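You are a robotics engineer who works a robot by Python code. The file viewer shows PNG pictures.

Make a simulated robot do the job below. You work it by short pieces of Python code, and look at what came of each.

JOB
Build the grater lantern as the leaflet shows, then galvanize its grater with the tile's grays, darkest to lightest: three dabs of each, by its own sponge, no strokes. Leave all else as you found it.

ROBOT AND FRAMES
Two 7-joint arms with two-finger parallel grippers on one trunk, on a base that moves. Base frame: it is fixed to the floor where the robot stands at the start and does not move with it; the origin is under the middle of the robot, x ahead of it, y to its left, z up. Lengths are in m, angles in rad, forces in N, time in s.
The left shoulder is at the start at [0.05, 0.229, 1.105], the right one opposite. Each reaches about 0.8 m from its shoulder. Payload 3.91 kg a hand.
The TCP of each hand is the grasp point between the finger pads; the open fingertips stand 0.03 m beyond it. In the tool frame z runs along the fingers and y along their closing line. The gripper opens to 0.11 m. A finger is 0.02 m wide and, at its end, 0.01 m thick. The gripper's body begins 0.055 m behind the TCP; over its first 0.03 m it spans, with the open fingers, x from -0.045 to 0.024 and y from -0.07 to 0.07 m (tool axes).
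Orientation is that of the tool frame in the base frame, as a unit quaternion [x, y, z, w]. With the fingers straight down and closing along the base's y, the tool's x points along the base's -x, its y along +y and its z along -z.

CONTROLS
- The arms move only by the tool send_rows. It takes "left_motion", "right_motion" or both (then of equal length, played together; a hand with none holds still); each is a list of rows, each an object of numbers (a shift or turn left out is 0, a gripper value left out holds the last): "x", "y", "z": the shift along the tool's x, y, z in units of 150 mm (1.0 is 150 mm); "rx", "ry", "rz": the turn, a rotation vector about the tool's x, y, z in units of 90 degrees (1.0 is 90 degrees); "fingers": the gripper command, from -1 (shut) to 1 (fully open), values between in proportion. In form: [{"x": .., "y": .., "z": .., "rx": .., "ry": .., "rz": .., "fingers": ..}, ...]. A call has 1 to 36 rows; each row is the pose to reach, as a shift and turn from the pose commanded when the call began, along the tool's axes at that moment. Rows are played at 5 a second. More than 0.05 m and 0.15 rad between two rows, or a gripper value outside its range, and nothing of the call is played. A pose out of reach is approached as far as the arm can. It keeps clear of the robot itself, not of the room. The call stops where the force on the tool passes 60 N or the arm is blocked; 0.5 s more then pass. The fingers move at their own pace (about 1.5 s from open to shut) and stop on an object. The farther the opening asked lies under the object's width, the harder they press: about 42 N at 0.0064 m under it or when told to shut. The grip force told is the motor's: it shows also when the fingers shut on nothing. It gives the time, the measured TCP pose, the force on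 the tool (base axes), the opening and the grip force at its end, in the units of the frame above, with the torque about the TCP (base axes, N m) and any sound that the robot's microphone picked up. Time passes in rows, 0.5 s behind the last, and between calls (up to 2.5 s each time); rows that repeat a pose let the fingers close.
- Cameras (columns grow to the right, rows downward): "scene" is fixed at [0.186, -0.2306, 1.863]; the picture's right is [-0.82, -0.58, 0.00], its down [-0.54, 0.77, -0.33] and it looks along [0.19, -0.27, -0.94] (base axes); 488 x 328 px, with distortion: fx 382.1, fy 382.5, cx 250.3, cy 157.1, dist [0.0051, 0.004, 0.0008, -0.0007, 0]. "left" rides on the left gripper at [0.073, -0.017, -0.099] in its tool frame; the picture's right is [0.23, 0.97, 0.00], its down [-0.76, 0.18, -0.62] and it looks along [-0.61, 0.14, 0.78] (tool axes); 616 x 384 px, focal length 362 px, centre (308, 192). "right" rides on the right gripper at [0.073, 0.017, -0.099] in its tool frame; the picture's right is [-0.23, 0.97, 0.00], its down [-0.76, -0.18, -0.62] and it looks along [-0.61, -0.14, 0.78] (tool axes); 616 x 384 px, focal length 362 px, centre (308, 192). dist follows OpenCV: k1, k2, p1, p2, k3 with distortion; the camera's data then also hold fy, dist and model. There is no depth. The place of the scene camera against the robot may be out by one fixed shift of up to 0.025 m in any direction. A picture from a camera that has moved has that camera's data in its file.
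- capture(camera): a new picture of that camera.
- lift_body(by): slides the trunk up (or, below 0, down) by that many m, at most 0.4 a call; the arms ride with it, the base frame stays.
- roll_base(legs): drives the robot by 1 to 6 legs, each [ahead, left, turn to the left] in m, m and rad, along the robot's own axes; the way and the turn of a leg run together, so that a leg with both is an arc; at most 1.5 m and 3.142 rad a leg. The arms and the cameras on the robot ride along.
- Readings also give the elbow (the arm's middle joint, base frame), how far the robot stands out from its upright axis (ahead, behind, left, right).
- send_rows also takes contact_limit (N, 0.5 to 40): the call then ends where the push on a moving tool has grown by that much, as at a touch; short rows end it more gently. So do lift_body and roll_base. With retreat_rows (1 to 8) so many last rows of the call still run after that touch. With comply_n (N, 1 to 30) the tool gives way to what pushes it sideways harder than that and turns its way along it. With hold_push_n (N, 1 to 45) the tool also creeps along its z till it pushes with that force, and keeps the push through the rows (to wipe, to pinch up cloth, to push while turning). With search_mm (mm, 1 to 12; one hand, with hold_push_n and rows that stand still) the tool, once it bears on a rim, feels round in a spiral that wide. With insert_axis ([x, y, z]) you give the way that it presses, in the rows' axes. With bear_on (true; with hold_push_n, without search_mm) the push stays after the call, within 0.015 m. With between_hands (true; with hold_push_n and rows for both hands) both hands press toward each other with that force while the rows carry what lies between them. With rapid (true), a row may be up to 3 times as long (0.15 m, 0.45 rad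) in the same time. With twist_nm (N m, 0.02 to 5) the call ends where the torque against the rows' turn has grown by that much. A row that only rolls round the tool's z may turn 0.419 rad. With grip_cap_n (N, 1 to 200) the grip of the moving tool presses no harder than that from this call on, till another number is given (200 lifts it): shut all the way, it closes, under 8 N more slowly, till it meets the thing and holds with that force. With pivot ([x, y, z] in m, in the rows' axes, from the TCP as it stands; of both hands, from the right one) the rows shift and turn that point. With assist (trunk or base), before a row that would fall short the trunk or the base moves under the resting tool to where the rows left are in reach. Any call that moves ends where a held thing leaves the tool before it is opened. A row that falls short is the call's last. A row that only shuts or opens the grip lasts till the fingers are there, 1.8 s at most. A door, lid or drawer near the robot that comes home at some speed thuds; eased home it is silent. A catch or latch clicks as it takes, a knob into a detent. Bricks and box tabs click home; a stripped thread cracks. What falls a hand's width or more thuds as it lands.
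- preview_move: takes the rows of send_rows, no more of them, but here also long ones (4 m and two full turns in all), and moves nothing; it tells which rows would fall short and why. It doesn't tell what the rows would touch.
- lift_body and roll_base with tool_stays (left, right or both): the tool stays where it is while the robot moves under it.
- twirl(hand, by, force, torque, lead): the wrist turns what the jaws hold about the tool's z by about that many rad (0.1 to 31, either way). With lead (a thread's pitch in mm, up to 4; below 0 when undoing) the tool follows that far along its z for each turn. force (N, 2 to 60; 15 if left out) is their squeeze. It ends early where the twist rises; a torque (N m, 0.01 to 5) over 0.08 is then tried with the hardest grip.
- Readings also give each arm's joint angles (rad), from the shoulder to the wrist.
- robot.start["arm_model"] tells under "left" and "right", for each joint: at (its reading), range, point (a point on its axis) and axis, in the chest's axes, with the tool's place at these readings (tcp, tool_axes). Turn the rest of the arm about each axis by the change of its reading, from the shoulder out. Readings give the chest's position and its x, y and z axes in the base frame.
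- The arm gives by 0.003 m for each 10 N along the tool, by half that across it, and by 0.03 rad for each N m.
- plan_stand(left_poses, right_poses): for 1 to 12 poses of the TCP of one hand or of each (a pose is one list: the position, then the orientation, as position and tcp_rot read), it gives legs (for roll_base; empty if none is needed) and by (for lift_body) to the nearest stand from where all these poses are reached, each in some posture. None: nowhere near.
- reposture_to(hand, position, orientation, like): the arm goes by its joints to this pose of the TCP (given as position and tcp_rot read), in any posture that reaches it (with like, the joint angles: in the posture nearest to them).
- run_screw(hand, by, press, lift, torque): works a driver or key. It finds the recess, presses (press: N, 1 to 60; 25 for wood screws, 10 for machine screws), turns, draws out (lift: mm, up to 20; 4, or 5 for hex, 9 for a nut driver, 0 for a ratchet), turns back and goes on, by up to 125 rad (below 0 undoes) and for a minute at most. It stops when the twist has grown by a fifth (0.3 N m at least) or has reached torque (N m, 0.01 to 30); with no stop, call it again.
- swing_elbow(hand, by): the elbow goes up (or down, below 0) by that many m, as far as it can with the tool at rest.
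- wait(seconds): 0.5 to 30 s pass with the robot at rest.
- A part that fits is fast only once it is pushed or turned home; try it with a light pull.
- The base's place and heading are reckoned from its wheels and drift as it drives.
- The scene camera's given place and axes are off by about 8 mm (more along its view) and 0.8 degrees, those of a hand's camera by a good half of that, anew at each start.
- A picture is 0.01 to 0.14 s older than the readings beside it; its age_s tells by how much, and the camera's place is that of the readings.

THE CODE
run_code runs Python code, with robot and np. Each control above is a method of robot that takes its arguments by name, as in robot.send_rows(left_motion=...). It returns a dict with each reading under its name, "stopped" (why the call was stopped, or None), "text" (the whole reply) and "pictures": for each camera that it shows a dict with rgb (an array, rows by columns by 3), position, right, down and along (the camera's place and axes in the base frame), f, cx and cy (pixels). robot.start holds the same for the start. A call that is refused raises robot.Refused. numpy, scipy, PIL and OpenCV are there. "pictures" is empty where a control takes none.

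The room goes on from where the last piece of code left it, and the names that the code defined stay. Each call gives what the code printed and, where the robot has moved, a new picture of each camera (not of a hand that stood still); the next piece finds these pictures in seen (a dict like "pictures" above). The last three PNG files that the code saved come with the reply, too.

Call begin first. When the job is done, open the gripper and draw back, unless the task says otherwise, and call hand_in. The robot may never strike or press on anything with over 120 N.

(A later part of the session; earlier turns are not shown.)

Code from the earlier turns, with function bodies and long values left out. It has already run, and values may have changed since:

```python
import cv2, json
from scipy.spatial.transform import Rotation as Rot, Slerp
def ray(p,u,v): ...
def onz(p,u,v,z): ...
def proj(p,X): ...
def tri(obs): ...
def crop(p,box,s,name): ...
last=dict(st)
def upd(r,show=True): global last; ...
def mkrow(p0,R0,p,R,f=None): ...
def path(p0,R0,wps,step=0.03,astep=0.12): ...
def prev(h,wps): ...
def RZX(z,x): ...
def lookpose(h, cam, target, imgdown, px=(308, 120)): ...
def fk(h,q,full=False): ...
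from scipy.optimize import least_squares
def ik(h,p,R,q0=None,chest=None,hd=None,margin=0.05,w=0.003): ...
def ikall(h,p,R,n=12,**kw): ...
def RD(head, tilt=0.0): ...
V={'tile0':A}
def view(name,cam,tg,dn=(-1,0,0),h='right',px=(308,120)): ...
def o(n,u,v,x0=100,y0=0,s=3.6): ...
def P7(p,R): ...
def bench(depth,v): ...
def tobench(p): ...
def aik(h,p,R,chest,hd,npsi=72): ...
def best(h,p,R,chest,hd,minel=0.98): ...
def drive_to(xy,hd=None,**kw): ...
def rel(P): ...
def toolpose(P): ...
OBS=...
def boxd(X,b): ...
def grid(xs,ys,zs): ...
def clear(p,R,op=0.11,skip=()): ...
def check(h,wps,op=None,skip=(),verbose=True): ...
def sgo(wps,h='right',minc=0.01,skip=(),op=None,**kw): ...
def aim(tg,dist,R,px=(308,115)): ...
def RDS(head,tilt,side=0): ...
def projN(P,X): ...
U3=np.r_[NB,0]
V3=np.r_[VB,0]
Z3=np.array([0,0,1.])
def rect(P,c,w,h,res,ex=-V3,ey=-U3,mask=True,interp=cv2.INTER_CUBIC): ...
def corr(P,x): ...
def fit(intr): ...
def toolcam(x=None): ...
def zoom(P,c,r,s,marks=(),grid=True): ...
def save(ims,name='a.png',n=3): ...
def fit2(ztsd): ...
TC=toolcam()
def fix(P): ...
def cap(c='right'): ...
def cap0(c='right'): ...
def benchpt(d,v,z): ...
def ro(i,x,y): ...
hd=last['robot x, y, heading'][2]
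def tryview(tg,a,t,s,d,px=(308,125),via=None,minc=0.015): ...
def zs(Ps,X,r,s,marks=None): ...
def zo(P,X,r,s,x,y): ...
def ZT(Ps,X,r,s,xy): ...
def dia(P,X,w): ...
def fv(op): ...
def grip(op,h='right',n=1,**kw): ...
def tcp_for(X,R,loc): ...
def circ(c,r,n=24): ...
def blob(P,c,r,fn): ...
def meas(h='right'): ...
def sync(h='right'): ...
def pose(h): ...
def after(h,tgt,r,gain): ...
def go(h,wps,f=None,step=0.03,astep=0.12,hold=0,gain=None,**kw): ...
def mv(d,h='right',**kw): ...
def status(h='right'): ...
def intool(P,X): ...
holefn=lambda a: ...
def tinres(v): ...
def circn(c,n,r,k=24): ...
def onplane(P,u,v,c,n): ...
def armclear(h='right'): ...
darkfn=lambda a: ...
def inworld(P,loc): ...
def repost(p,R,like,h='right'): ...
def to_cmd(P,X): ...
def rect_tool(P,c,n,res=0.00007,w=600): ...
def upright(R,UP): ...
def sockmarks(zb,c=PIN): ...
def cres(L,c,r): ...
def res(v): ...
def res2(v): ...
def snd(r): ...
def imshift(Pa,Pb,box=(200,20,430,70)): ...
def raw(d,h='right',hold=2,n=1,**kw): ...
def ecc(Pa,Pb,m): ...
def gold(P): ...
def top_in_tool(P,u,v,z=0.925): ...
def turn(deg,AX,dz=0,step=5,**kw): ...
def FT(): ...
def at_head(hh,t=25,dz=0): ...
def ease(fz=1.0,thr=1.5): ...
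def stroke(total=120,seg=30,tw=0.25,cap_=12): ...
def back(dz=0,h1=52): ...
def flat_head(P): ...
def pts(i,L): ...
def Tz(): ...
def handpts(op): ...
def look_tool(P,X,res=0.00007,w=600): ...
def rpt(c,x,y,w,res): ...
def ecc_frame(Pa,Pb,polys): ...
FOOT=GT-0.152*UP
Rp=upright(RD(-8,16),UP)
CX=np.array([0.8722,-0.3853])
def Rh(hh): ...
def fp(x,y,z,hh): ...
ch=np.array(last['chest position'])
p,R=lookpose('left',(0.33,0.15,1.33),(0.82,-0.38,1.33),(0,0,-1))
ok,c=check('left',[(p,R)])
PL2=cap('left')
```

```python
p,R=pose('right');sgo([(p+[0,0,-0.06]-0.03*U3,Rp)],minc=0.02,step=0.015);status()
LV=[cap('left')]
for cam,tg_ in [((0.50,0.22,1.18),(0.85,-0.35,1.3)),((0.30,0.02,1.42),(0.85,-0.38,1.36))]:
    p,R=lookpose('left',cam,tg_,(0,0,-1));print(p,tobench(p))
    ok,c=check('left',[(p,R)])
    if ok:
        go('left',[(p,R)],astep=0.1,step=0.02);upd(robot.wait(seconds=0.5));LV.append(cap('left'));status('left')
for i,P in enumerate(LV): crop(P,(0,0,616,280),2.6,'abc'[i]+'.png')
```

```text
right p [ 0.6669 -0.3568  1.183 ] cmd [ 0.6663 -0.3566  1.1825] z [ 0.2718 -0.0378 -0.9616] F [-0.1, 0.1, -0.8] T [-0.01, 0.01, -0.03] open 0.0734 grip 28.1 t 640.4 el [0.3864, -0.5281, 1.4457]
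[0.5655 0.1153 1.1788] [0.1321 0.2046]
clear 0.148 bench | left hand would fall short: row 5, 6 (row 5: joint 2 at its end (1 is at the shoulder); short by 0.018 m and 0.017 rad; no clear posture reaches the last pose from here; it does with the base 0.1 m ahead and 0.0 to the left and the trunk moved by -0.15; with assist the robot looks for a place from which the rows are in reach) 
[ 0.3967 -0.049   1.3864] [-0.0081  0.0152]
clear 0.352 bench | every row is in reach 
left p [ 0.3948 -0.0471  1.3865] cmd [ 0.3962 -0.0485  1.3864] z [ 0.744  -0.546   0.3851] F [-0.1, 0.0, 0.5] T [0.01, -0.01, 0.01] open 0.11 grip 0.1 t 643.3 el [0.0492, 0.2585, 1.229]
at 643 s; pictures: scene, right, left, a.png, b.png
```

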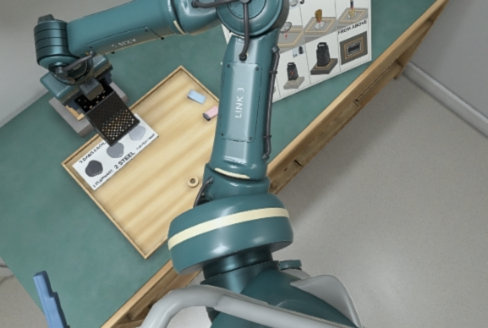

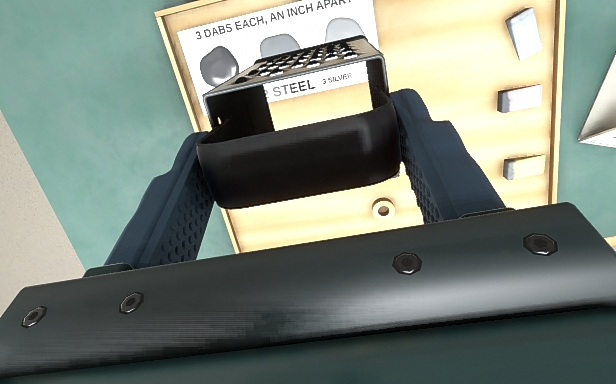

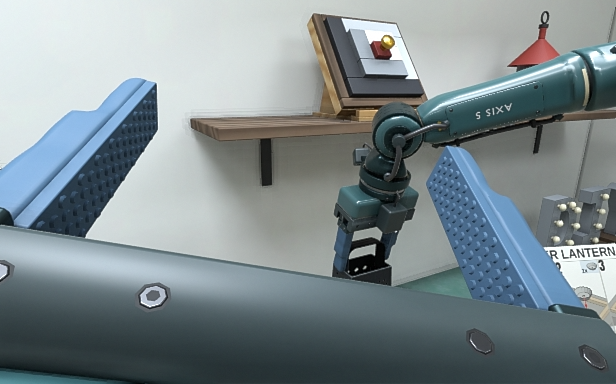

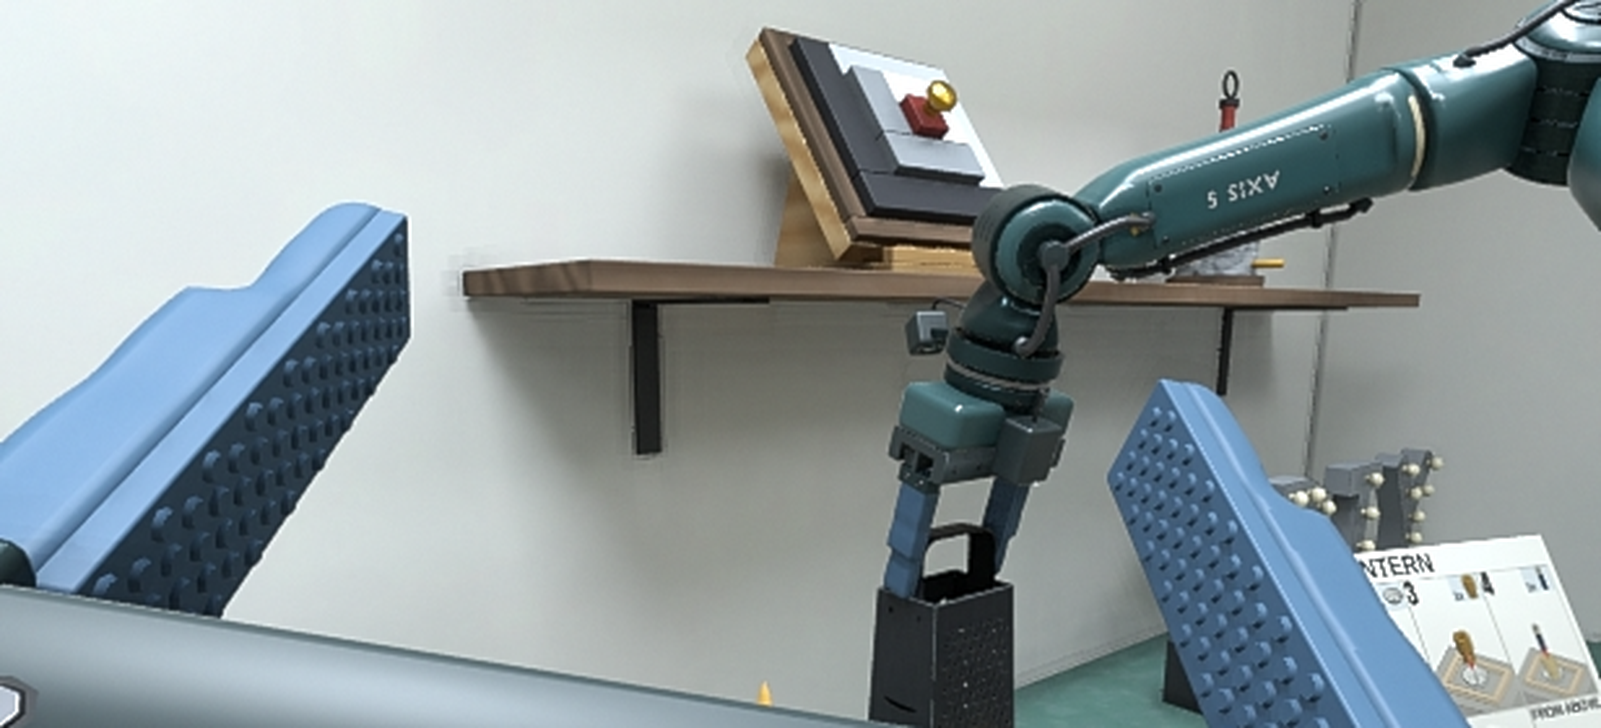

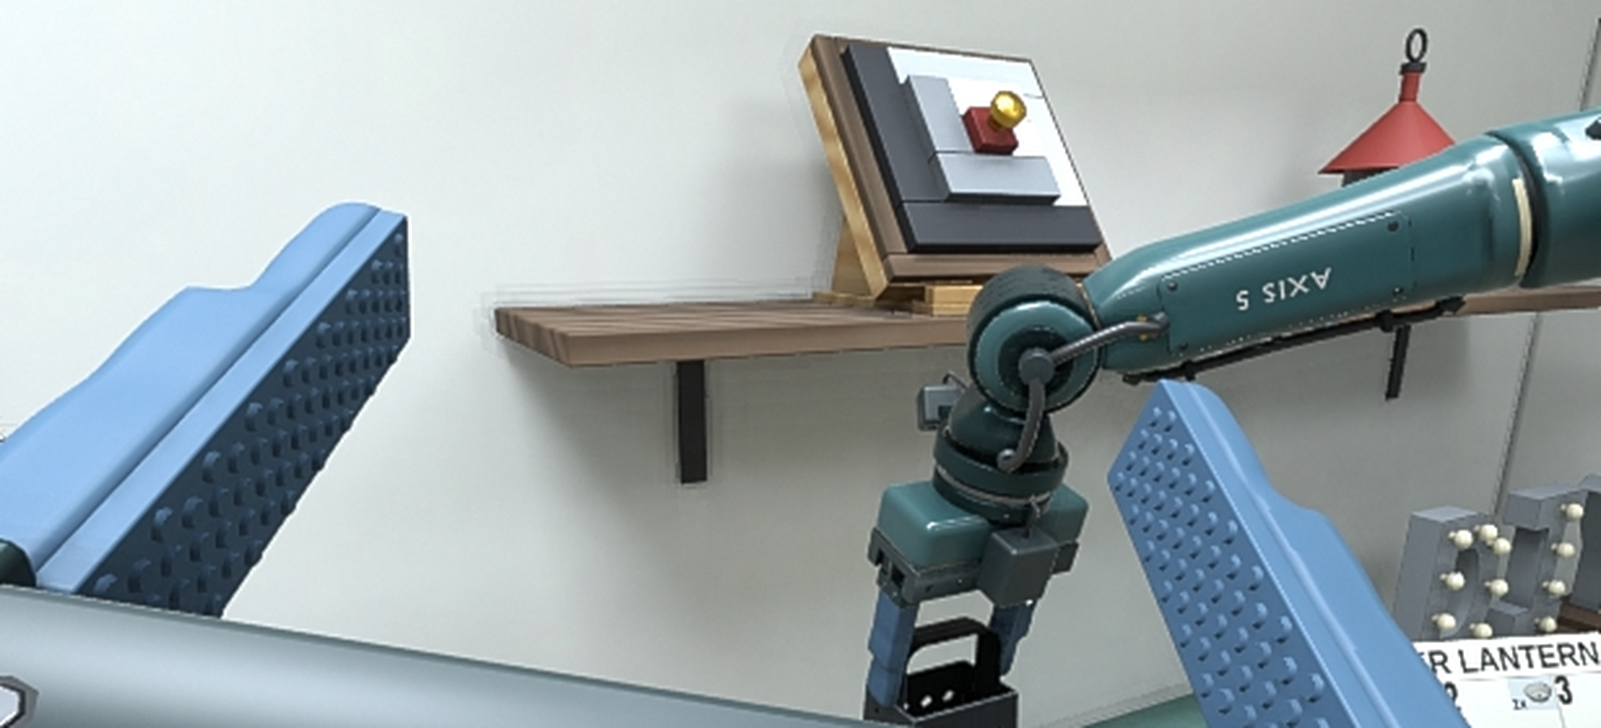

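```python
def lo(i,u,v): return (LV[i],u/2.6-0.5,v/2.6-0.5)
for nm,a,b in [('front bottom',(591,297),(570,367)),('front top',(589,260),(568,336)),('back bottom',(465,296),(496,333)),('easel foot',(884,246),(925,287)),('easel top',(765,27),(815,34)),('knob',(940,96),(1007,108))]:
    X,e=tri([lo(0,*a),lo(1,*b)]);print(nm,X,tobench(X),e)
print(onplane(*lo(0,1419,308),benchpt(0.43,0,0),U3),tobench(np.array([0.7668,-0.3741])))
```

```text
front bottom [ 0.8376 -0.1999  1.3365] [ 0.4513 -0.0629] [0.0007, 0.0007]
front top [ 0.8306 -0.1959  1.3572] [ 0.4437 -0.0601] [0.001, 0.001]
back bottom [ 1.0433 -0.2251  1.339 ] [ 0.6583 -0.0547] [0.0003, 0.0003]
easel foot [ 0.8105 -0.463   1.3781] [ 0.4667 -0.327 ] [0.0005, 0.0005]
easel top [ 0.938  -0.4577  1.5636] [ 0.5918 -0.3012] [0.0001, 0.0001]
knob [ 0.8231 -0.5527  1.5067] [ 0.4935 -0.4135] [0.0003, 0.0003]
[ 0.6141 -1.4421  1.3323] [ 0.4093 -0.2462]
at 643 s; pictures: none, as the robot has not moved
```

```python
OBS['shelf']=(tuple(benchpt(0.545,-0.70,1.347)),(0.12,0.66,0.014),-9.2)
OBS['onshelf']=(tuple(benchpt(0.555,-0.80,1.5)),(0.11,0.53,0.15),-9.2)
OBS['wall']=(tuple(benchpt(0.80,-0.4,1.0)),(0.15,2,1.0),-9.2)
OBS['rings']=((0.474,-0.418,0.853),(0.022,0.056,0.008),-9.2)
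SD=benchpt(0.345,-0.385,0.848);print(SD)
ch=np.array(last['chest position']);print(ch)
LG=np.array([0,0,0.003])
for t in (75,90):
  for nm,X in [('pick',SD+[0,0,0.12]),('pick hi',SD+[0,0,0.3]),('hover',np.r_[CX,1.16]),('place',np.r_[CX,1.0])]:
    R=RD(-8,t);p=tcp_for(X,R,LG);Qs,Es,ms=aik('right',p,R,ch,hd);print(t,nm,p,clear(p,R,0.1))
    for sg in (1,-1):
        k=(Qs[:,5]*sg>0)&(Qs[:,2]<0.5)&(Es[:,2]>1.15)&(Es[:,1]<-0.4)
        if k.any(): print('    ',Qs[k][np.argmax(ms[k])],Es[k][np.argmax(ms[k])],round(ms[k].max(),2))
```

```text
[ 0.681  -0.5008  0.848 ]
[ 0.0556 -0.2008  1.2705]
75 pick [ 0.6782 -0.5004  0.9688] (0.08874762489957662, 'leaflet')
     [ 1.0226  1.905  -2.3258  1.9219  2.501   1.2529  2.7975] [ 0.4492 -0.5522  1.3046] 0.2
     [ 0.0232  1.7881 -1.5645  1.9219 -0.5052 -1.4109 -0.0936] [ 0.5068 -0.4942  1.3178] 0.59
75 pick hi [ 0.6782 -0.5004  1.1488] (0.09163768931560437, 'leaflet')
     [ 0.5321  2.441  -1.685   2.2623  2.6371  0.9512  2.7946] [ 0.3636 -0.5274  1.4625] 0.12
     [ 0.1217  2.4223 -1.5747  2.2623 -0.5325 -1.1113 -0.023 ] [ 0.422  -0.4602  1.4889] 0.14
75 hover [ 0.8693 -0.3849  1.1608] (0.04873652351294878, 'shelf')
     [ 1.306   1.859  -1.5761  1.7161  0.1568 -0.8612 -1.4402] [ 0.463  -0.5432  1.2884] 0.71
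75 place [ 0.8693 -0.3849  1.0008] (0.03737809671724889, 'candle2')
     [-0.5792  1.1353  0.3029  1.4733  2.8304  0.7798  1.786 ] [ 0.4564 -0.5203  1.1551] 0.03
     [ 0.0832  1.5969 -0.8961  1.4733 -0.2075 -0.9055 -0.7418] [ 0.5181 -0.4852  1.264 ] 0.97
90 pick [ 0.6781 -0.5004  0.968 ] (0.059000949067457, 'rings')
     [ 0.9726  1.6602 -2.4655  1.7894  2.5427  1.6651  2.9812] [ 0.4965 -0.512   1.2662] 0.02
     [ 0.1276  1.6249 -1.6782  1.7894 -0.539  -1.7023 -0.1018] [ 0.5092 -0.4971  1.2672] 0.3
90 pick hi [ 0.6781 -0.5004  1.148 ] (0.09096118157598505, 'leaflet')
     [ 0.776   2.3203 -1.8808  2.2219  2.4556  1.2485  2.7072] [ 0.3665 -0.5638  1.407 ] 0.25
     [-0.2987  2.2573 -1.4212  2.2219 -0.4253 -1.6352  0.1706] [ 0.4993 -0.4155  1.4428] 0.29
90 hover [ 0.8692 -0.3849  1.16  ] (0.07800000000000007, 'shelf')
     [ 2.4064  2.0491 -2.3839  1.7     2.8     0.8421  1.558 ] [ 0.4399 -0.538   1.164 ] 0.06
     [ 1.1995  1.8153 -1.6505  1.7    -0.2853 -0.9893 -1.0262] [ 0.4738 -0.5338  1.2892] 0.75
90 place [ 0.8692 -0.3849  1.    ] (0.03745090668592291, 'candle2')
     [-0.4487  1.162   0.0141  1.3675  2.4094  0.934   2.2195] [ 0.4679 -0.5073  1.151 ] 0.45
     [-0.1604  1.4228 -0.6094  1.3675 -0.5351 -1.1    -0.6583] [ 0.5102 -0.4866  1.2116] 0.91
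at 643 s; pictures: none, as the robot has not moved
```

```python
x0,y0=(pose('right')[0]+pose('right')[1].apply(FOOT))[:2]
sgo([fp(x0,y0,0.93,-8),fp(SD[0],SD[1],0.90,-8)],minc=0.02,step=0.015);status();print(last['right_joint angles'],armclear())
P=cap();m=projN(P,np.array([SD+a*U3+b*V3 for a in (-.033,.033) for b in (-.046,.046)]));im=P['rgb'].copy()
for q in m: cv2.circle(im,tuple(int(x) for x in q),2,(255,0,255),-1)
crop(im,(100,0,560,260),3,'a.png')
```

```text
right p [ 0.6767 -0.5008  1.0879] cmd [ 0.6766 -0.5004  1.0868] z [ 0.2725 -0.0372 -0.9614] F [0.6, -0.7, -1.1] T [0.0, 0.01, 0.01] open 0.0734 grip 28.3 t 646.7 el [0.3674, -0.5556, 1.4168]
[0.777, 2.332, -1.414, 1.822, -1.286, 0.789, 0.555] (0.095, 'shelf')
at 647 s; pictures: scene, right, a.png
```

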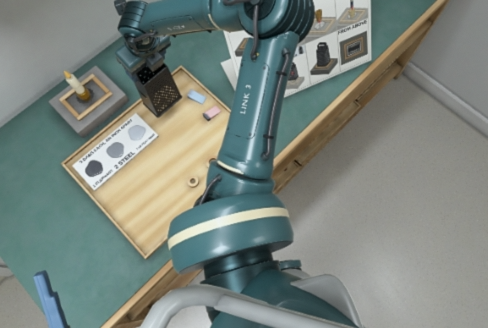

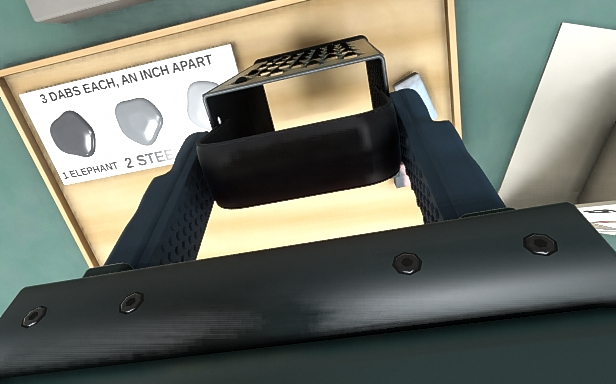

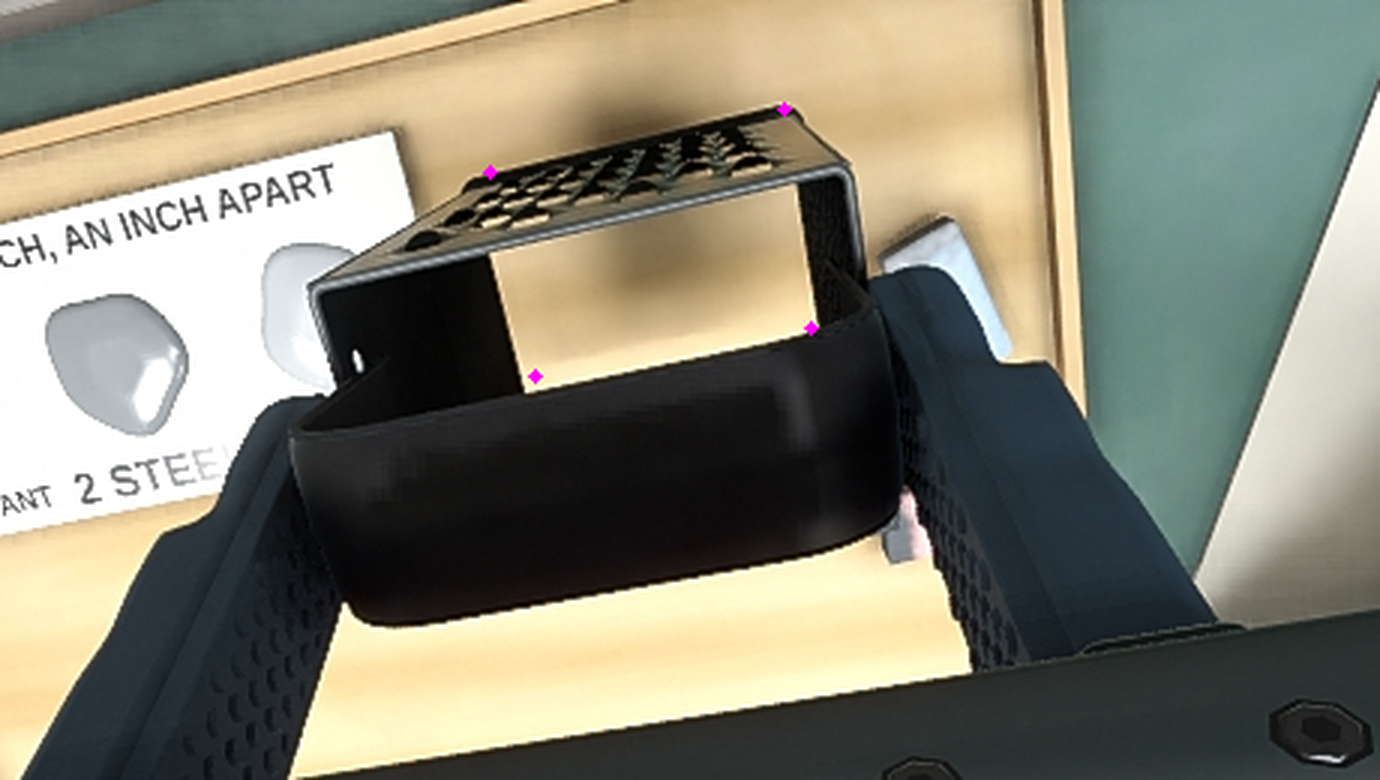

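```python
mv((0,0,-0.04),step=0.01);r=mv((0,0,-0.022),step=0.002,contact_limit=3);status();Pd=cap();print(inworld(Pd,FOOT))
grip(0.11);Pe=cap()
mv((0,0,0.055),step=0.01);upd(robot.wait(seconds=0.5));Pf=cap();V['gv2']=Pf
crop(Pf,(100,0,520,260),3.6,'a.png')
```

```text
STOPPED: stopped in row 10 (right hand): the force on the tool changed by as much as was asked; the commanded pose now lies on the row's line, as far along as the tool got
right p [ 0.6755 -0.5003  1.0339] cmd [ 0.6755 -0.5003  1.0339] z [ 0.2721 -0.0393 -0.9615] F [-1.0, -0.1, -0.1] T [-0.02, 0.07, 0.04] open 0.0734 grip 28.0 t 650.6 el [0.3945, -0.5553, 1.3979]
[ 0.6797 -0.5023  0.8465]
open 0.1102 grip 0.0
at 654 s; pictures: scene, right, a.png
```

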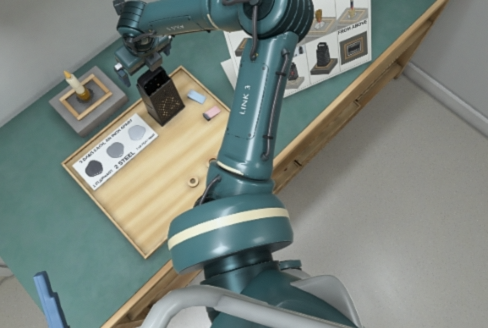

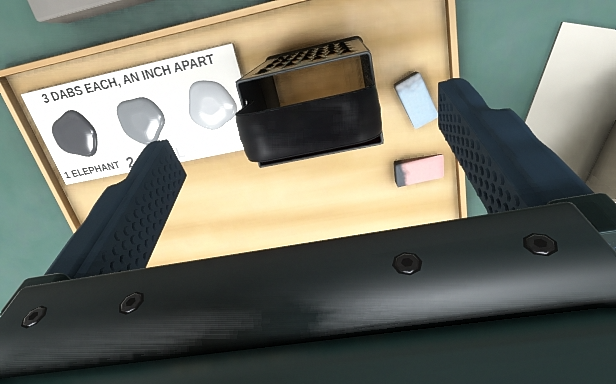

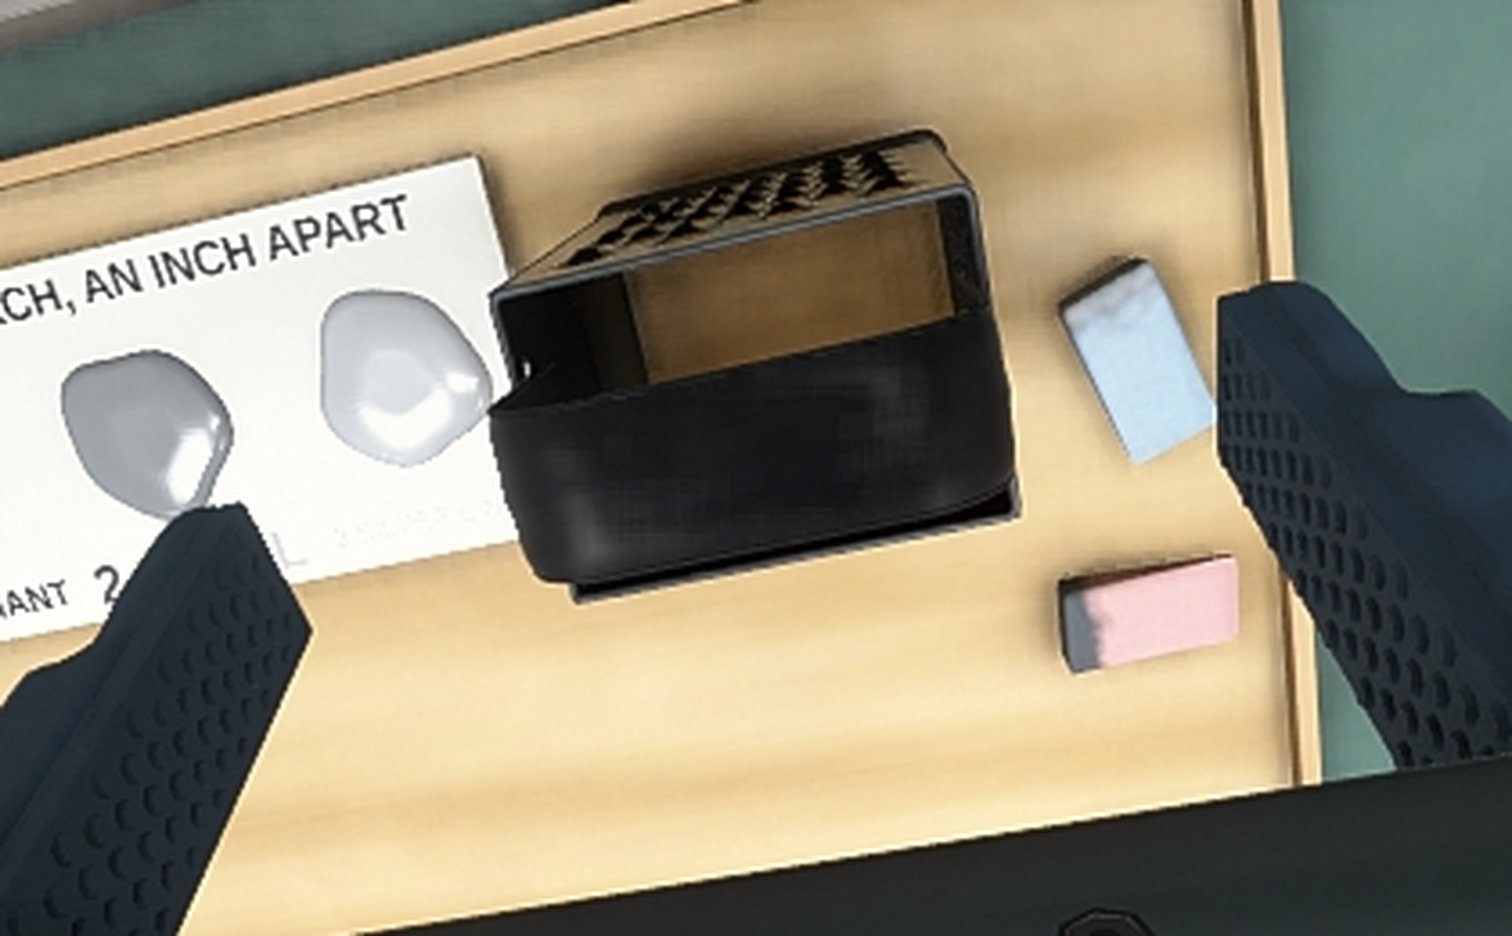

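```python
C4=np.array([onz(*o('gv2',u,v),0.999) for u,v in [(488,292),(973,181),(1023,516),(577,605)]]);print(C4,C4.mean(0))
print(np.linalg.norm(C4[1]-C4[0]),np.linalg.norm(C4[2]-C4[1]),[np.degrees(np.arctan2(*(a)[[1,0]])) for a in (C4[1]-C4[0],C4[2]-C4[3],C4[2]-C4[1],C4[3]-C4[0])])
GC=C4.mean(0)[:2]
OBS['grater']=((GC[0],GC[1],0.923),(0.031,0.043,0.077),-8);OBS['handle']=((GC[0],GC[1],1.02),(0.013,0.037,0.021),-8)
sgo([((0.64,-0.46,1.13),RD(-8,25))],minc=0.015);print(last['right_joint angles'],last['right_elbow'])
p,R=np.array([0.64,-0.46,1.14]),RD(-8,70)
Qs,Es,ms=aik('right',p,R,last['chest position'],hd);k=(Qs[:,5]<0)&(Qs[:,2]<0.5)&(Es[:,2]>1.15)&(Es[:,1]<-0.4);i=np.argmax(ms[k]);print(Qs[k][i],Es[k][i],ms[k][i])
q0=np.array(last['right_joint angles']);q1=Qs[k][i];C=Rot.from_euler('z',hd)
for t in np.linspace(0,1,7):
    a,B_=fk('right',q0+(q1-q0)*t);a=C.apply(a)+last['chest position'];print(a,clear(a,C*Rot.from_matrix(B_)))
```

```text
[[ 0.7106 -0.4683  0.999 ]
 [ 0.7004 -0.5433  0.999 ]
 [ 0.6488 -0.5366  0.999 ]
 [ 0.6585 -0.4612  0.999 ]] [ 0.6796 -0.5024  0.999 ]
0.07570544535410549 0.05200573790943466 [np.float64(-97.73134334293157), np.float64(-97.29346352469085), np.float64(172.602102385837), np.float64(172.30515497489037)]
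[0.724, 2.529, -1.321, 2.126, -1.478, 0.668, 0.852] [0.3238, -0.5468, 1.4566]
[-0.1289  2.4893 -1.4604  2.4406 -0.4661 -1.2124  0.0778] [ 0.4464 -0.4022  1.5034] 0.07266779679250979
[ 0.641  -0.4601  1.1301] (0.06382182756666584, 'handle')
[ 0.6392 -0.4152  1.1124] (0.039414862341779246, 'handle')
[ 0.6395 -0.3864  1.1036] (0.03277410976587102, 'handle')
[ 0.6435 -0.3777  1.1016] (0.03715491466867413, 'handle')
[ 0.6485 -0.39    1.1056] (0.027814655504794044, 'handle')
[ 0.649  -0.4201  1.1172] (0.04047842034459014, 'handle')
[ 0.6399 -0.46    1.14  ] (0.07966914795123302, 'handle')
at 655 s; pictures: scene, right
```

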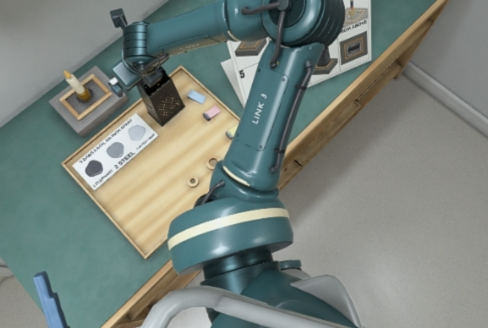

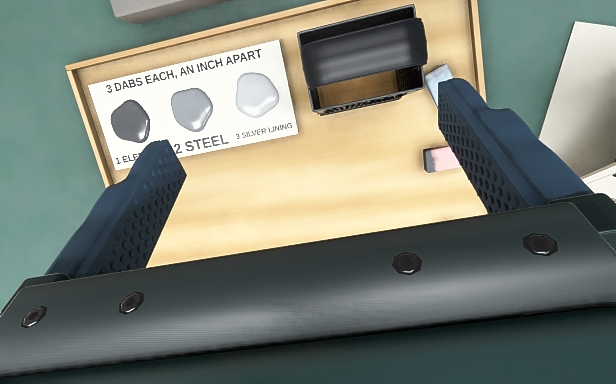

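```python
sgo([((0.68,-0.31,1.12),RD(-8,25))],minc=0.015);print(last['right_joint angles'],last['right_elbow'])
p,R=np.array([0.72,-0.31,1.12]),RD(-8,70)
Qs,Es,ms=aik('right',p,R,last['chest position'],hd);k=(Qs[:,5]<0)&(Qs[:,2]<0.5)&(Es[:,2]>1.15)&(Es[:,1]<-0.38);i=np.argmax(ms[k]);print(Qs[k][i],Es[k][i],ms[k][i])
q0=np.array(last['right_joint angles']);q1=Qs[k][i];cs=[]
for t in np.linspace(0,1,9):
    a,B_=fk('right',q0+(q1-q0)*t);a=C.apply(a)+last['chest position'];cs.append(clear(a,C*Rot.from_matrix(B_)));print(a,cs[-1])
```

```text
[0.41, 2.201, -0.799, 2.108, -1.669, 0.909, 1.382] [0.4336, -0.5059, 1.4341]
[-0.2284  2.2833 -0.6995  2.2826  0.2042 -1.2139 -0.4652] [ 0.4934 -0.406   1.4557] 0.23069740874299738
[ 0.681  -0.31    1.1199] (0.09478549691676798, 'shelf')
[ 0.6563 -0.2573  1.1019] (0.11792672569651602, 'shelf')
[ 0.6421 -0.2116  1.0994] (0.13437526194891192, 'shelf')
[ 0.6432 -0.1789  1.1063] (0.1411881627169158, 'shelf')
[ 0.6589 -0.1644  1.1152] (0.14348019607436263, 'shelf')
[ 0.6836 -0.1717  1.1208] (0.144584735121061, 'shelf')
[ 0.708  -0.2014  1.1214] (0.14074790487919392, 'shelf')
[ 0.7225 -0.25    1.1193] (0.14355404025349597, 'shelf')
[ 0.7199 -0.31    1.12  ] (0.11079034781897731, 'handle')
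at 657 s; pictures: scene, right
```

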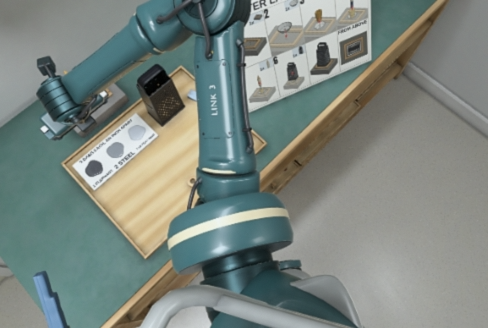

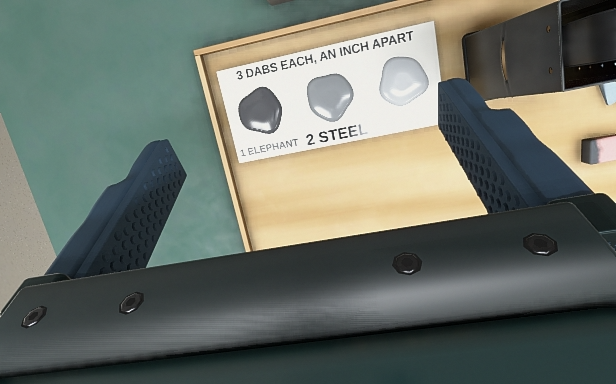

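```python
repost(p,R,q1)
Rg=RD(-7.6,88);GP=np.r_[GC,0.968];pg=tcp_for(GP,Rg,LG)
W=[((0.71,-0.40,1.11),RD(-8,80)),(pg+[0,0,0.125],Rg)]
check('right',W+[(pg,Rg)],skip=('grater','handle'))
sgo(W,minc=0.015,step=0.02);upd(robot.wait(seconds=0.5));status();print(last['right_joint angles'],armclear())
```

```text
right p [ 0.7213 -0.3121  1.1196] cmd [ 0.7213 -0.3121  1.1196] z [ 0.9311 -0.1284 -0.3414] F [0.6, 0.2, -0.3] T [0.05, -0.04, -0.01] open 0.1102 grip 0.0 t 660.2 el [0.4905, -0.4106, 1.4533]
[-0.209, 2.271, -0.71, 2.285, 0.199, -1.218, -0.48]
clear 0.066 rings | every row is in reach 
right p [ 0.6763 -0.4999  1.0945] cmd [ 0.6762 -0.5016  1.0936] z [ 0.9912 -0.1279 -0.0344] F [-0.3, 0.5, 0.6] T [0.02, -0.05, 0.0] open 0.1102 grip 0.1 t 663.4 el [0.5067, -0.4487, 1.4001]
[-0.216, 2.073, -1.443, 2.138, -0.478, -1.649, 0.059] (0.108, 'leaflet')
at 663 s; pictures: scene, right
```

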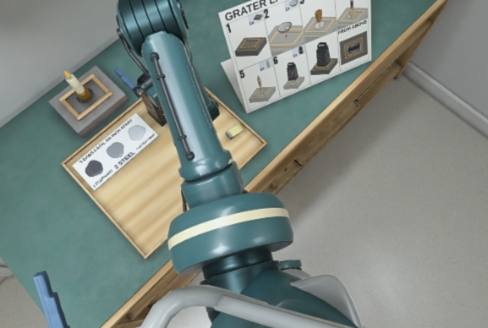

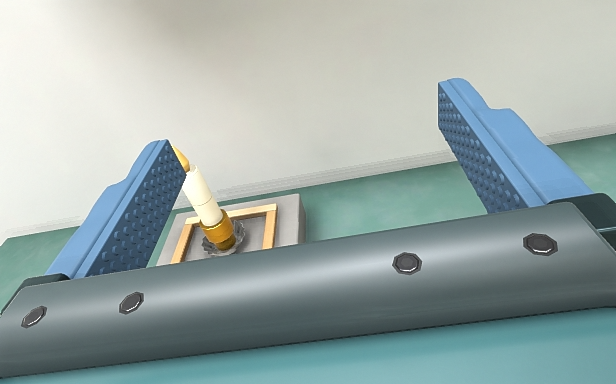

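```python
r=go('right',[(pg+[0,0,0.05],Rg)],step=0.006,contact_limit=3);Pa=cap()
if not r['stopped']: r=go('right',[(pg,Rg)],step=0.006,contact_limit=3)
status();print(last['right_joint angles'],armclear())
P=cap();im,c_,UP,ex,ey=look_tool(P,np.r_[GC,0.999],0.00012,900);cv2.rectangle(im,(450-315,450-216),(450+315,450+216),(255,0,255),1);save([im])
```

```text
right p [ 0.6765 -0.5011  0.9669] cmd [ 0.6766 -0.502   0.9681] z [ 0.9898 -0.1386 -0.0329] F [0.8, 0.1, -0.3] T [0.02, 0.03, 0.02] open 0.1102 grip 0.2 t 669.3 el [0.5146, -0.4896, 1.2732]
[-0.209, 1.642, -1.37, 1.806, -0.517, -1.688, -0.075] (0.057, 'rings')
at [0.0322 0.0001 0.0024] ex [-0.0019  1.      0.0001] ey [-0.0332  0.     -0.9994]
at 669 s; pictures: scene, right, a.png
```

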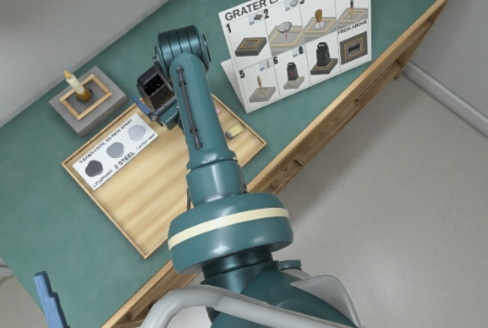

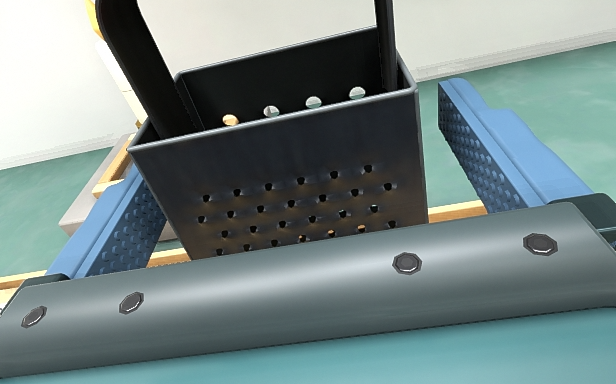

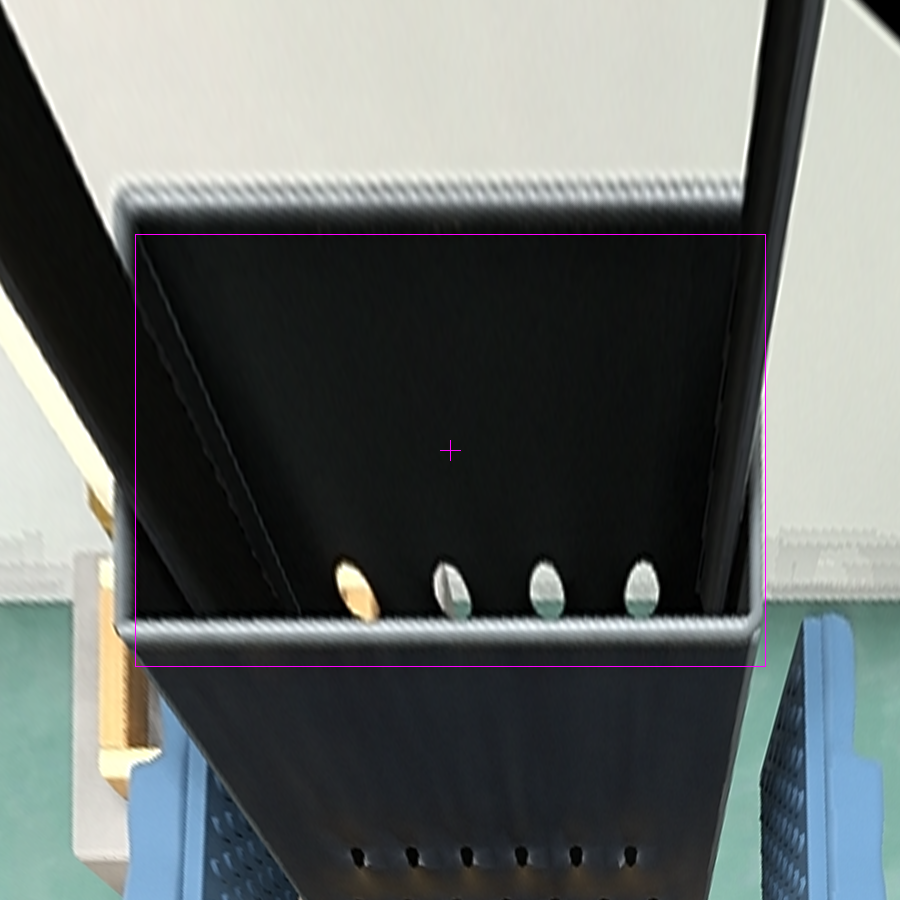

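```python
mv(pose('right')[1].apply([0,-0.0007,0]),hold=1);P0=cap()
grip(0,grip_cap_n=30);P1=cap();status();UP=P1['tR'].inv().apply(Z3)
OBS.pop('grater');OBS.pop('handle')
mv((0,0,0.02),step=0.004);upd(robot.wait(seconds=1.5));P2=cap();FT()
print(UP,intool(P0,np.r_[GC,0.999]),intool(P1,np.r_[GC,0.999]))
save([zoom(Q,c,20,10) for Q in (P0,P1,P2) for c in ((131,150),(413,88),(178,75))],n=3)
```

```text
open 0.0787 grip 28.3
right p [ 0.676  -0.5008  0.9673] cmd [ 0.6767 -0.5013  0.9681] z [ 0.9899 -0.1379 -0.0329] F [0.0, 0.1, -0.4] T [-0.03, 0.01, 0.01] open 0.0787 grip 28.3 t 671.5 el [0.5146, -0.4896, 1.2732]
F [-0.25, 0.11, -1.1] T [0.02, 0.01, 0.0] z 0.9875
[ 0.9994  0.0026 -0.0333] [0.0318 0.0004 0.0029] [0.0318 0.0004 0.0029]
at 675 s; pictures: scene, right, a.png
```

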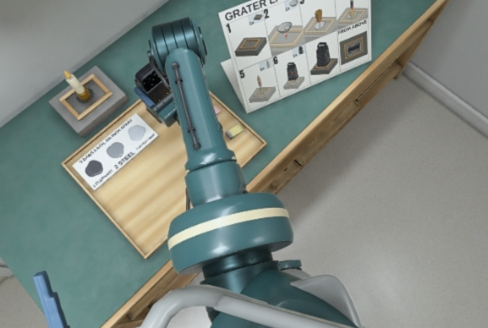

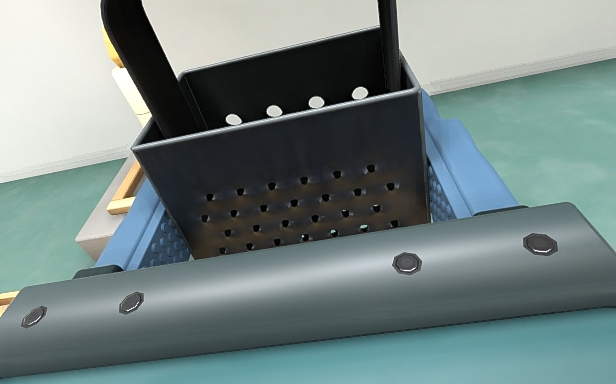

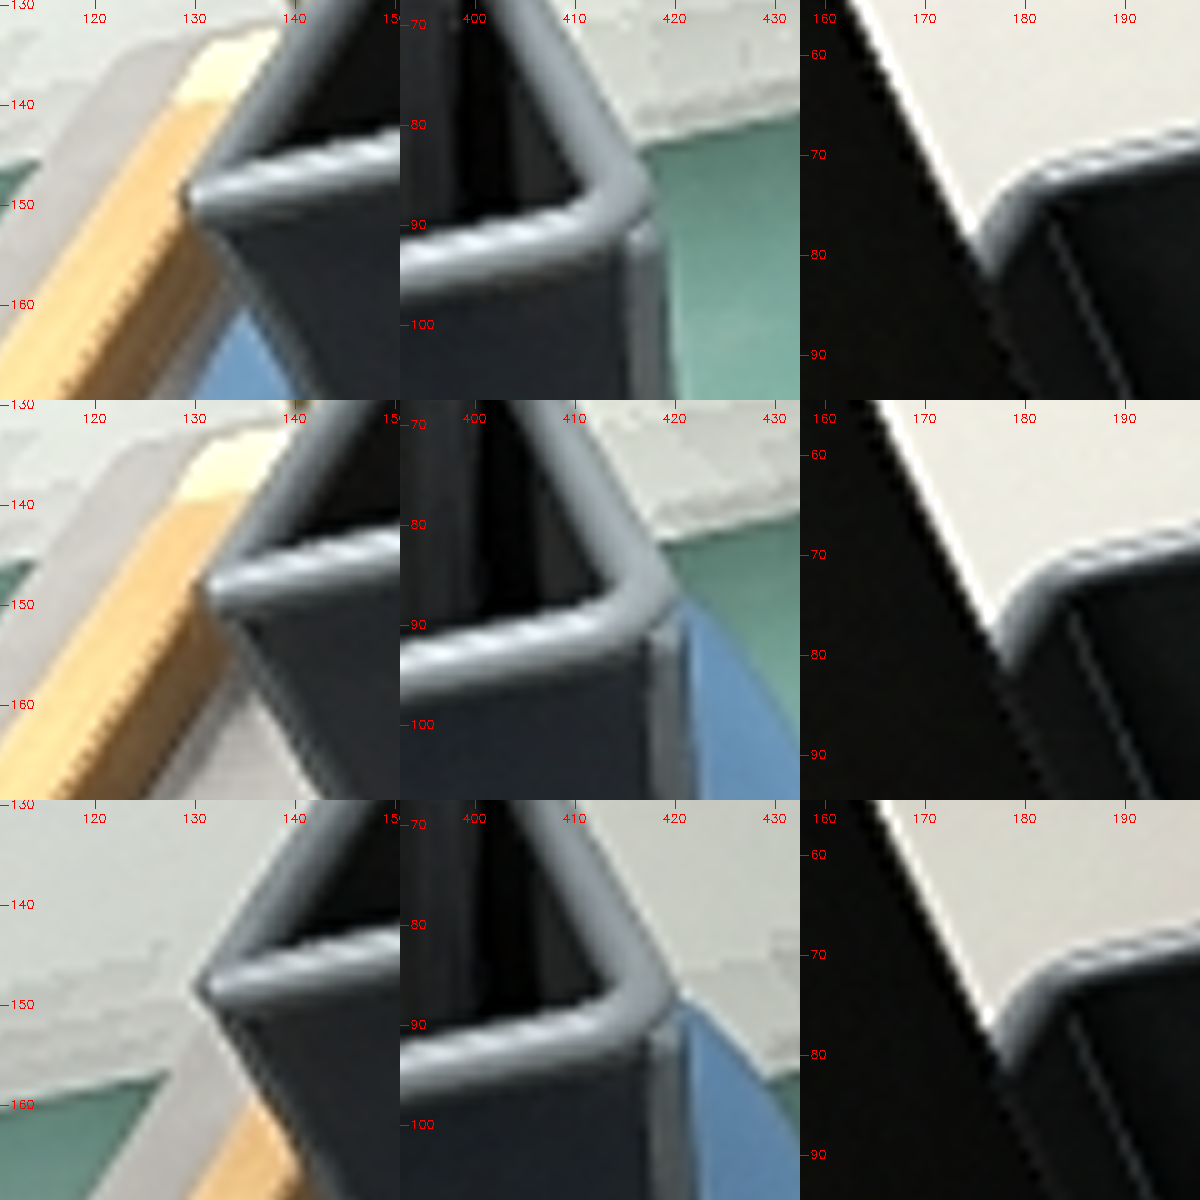

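```python
_,ex,ey=rect_tool(P2,np.array([0.032,0,0.003]),UP)
def gres(v):
    c=v[:3]/1000;a=v[3];e1=ex*np.cos(a)+ey*np.sin(a);e2=-ex*np.sin(a)+ey*np.cos(a);L,Wd=0.0372,0.02535
    X=np.array([c-L*e1+Wd*e2,c+L*e1+Wd*e2,c-L*e1-Wd*e2])
    return (projN(TC,X)-np.array([(133.2,148.0),(416.3,87.0),(182.8,73.0)])).ravel()
s=least_squares(gres,[32,0,3,0]);print(s.x,gres(s.x))
GT=s.x[:3]/1000;GT[2]=0.7*GT[2]+0.3*0.0029;GT[1]*=0.5;FOOT=GT-0.153*UP;print(FOOT,np.degrees(s.x[3]))
```

```text
[32.5178 -0.3791  5.9823 -0.0091] [ 0.7166 -0.5218  0.2155  0.9708 -1.3379 -0.7806]
[-0.1204 -0.0006  0.0101] -0.5215213366409498
at 675 s; pictures: none, as the robot has not moved
```

```python
Rp=upright(RD(-8.0+0.3,88),UP)
def fp(x,y,z,R=None):
    R=Rp if R is None else R
    return tcp_for((x,y,z),R,FOOT),R
f0=pose('right')[0]+pose('right')[1].apply(FOOT)
W=[fp(f0[0],f0[1],0.93),fp(0.76,-0.42,1.04)]
sgo(W,minc=0.03,step=0.015);print(last['right_joint angles'],armclear())
sgo([fp(CX[0]-0.02,CX[1],1.04),fp(CX[0],CX[1],1.04)],minc=0.03,step=0.005,contact_limit=5);status();print(last['right_joint angles'],armclear())
p,R=lookpose('left',(0.40,0.06,1.16),(0.872,-0.385,0.97),(0,0,-1));print(p,tobench(p))
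ok,c=check('left',[(p,R)])
if ok: go('left',[(p,R)],astep=0.1,step=0.02);upd(robot.wait(seconds=0.5));status('left')
PL=cap('left');crop(PL,(180,0,440,230),4.5,'a.png')
```

```text
[-0.124, 2.265, -1.114, 2.14, -0.225, -1.349, -0.192] (0.193, 'shelf')
right p [ 0.8659 -0.3851  1.1605] cmd [ 0.866  -0.3849  1.1606] z [ 0.9896 -0.1401 -0.0339] F [-0.2, -0.2, -0.6] T [0.0, 0.02, 0.0] open 0.0787 grip 28.1 t 683.7 el [0.5139, -0.431, 1.4093]
[-0.255, 2.107, -0.775, 1.726, -0.101, -1.075, -0.391] (0.123, 'shelf')
[ 0.4807 -0.0147  1.1038] [0.0693 0.0627]
clear 0.175 bench | every row is in reach 
left p [ 0.4799 -0.0148  1.1042] cmd [ 0.4804 -0.0147  1.1039] z [ 0.7145 -0.6721  0.1943] F [0.3, 0.2, 0.1] T [-0.02, -0.01, 0.0] open 0.11 grip 0.1 t 688.0 el [0.0483, 0.1407, 1.0427]
at 688 s; pictures: scene, right, left, a.png
```

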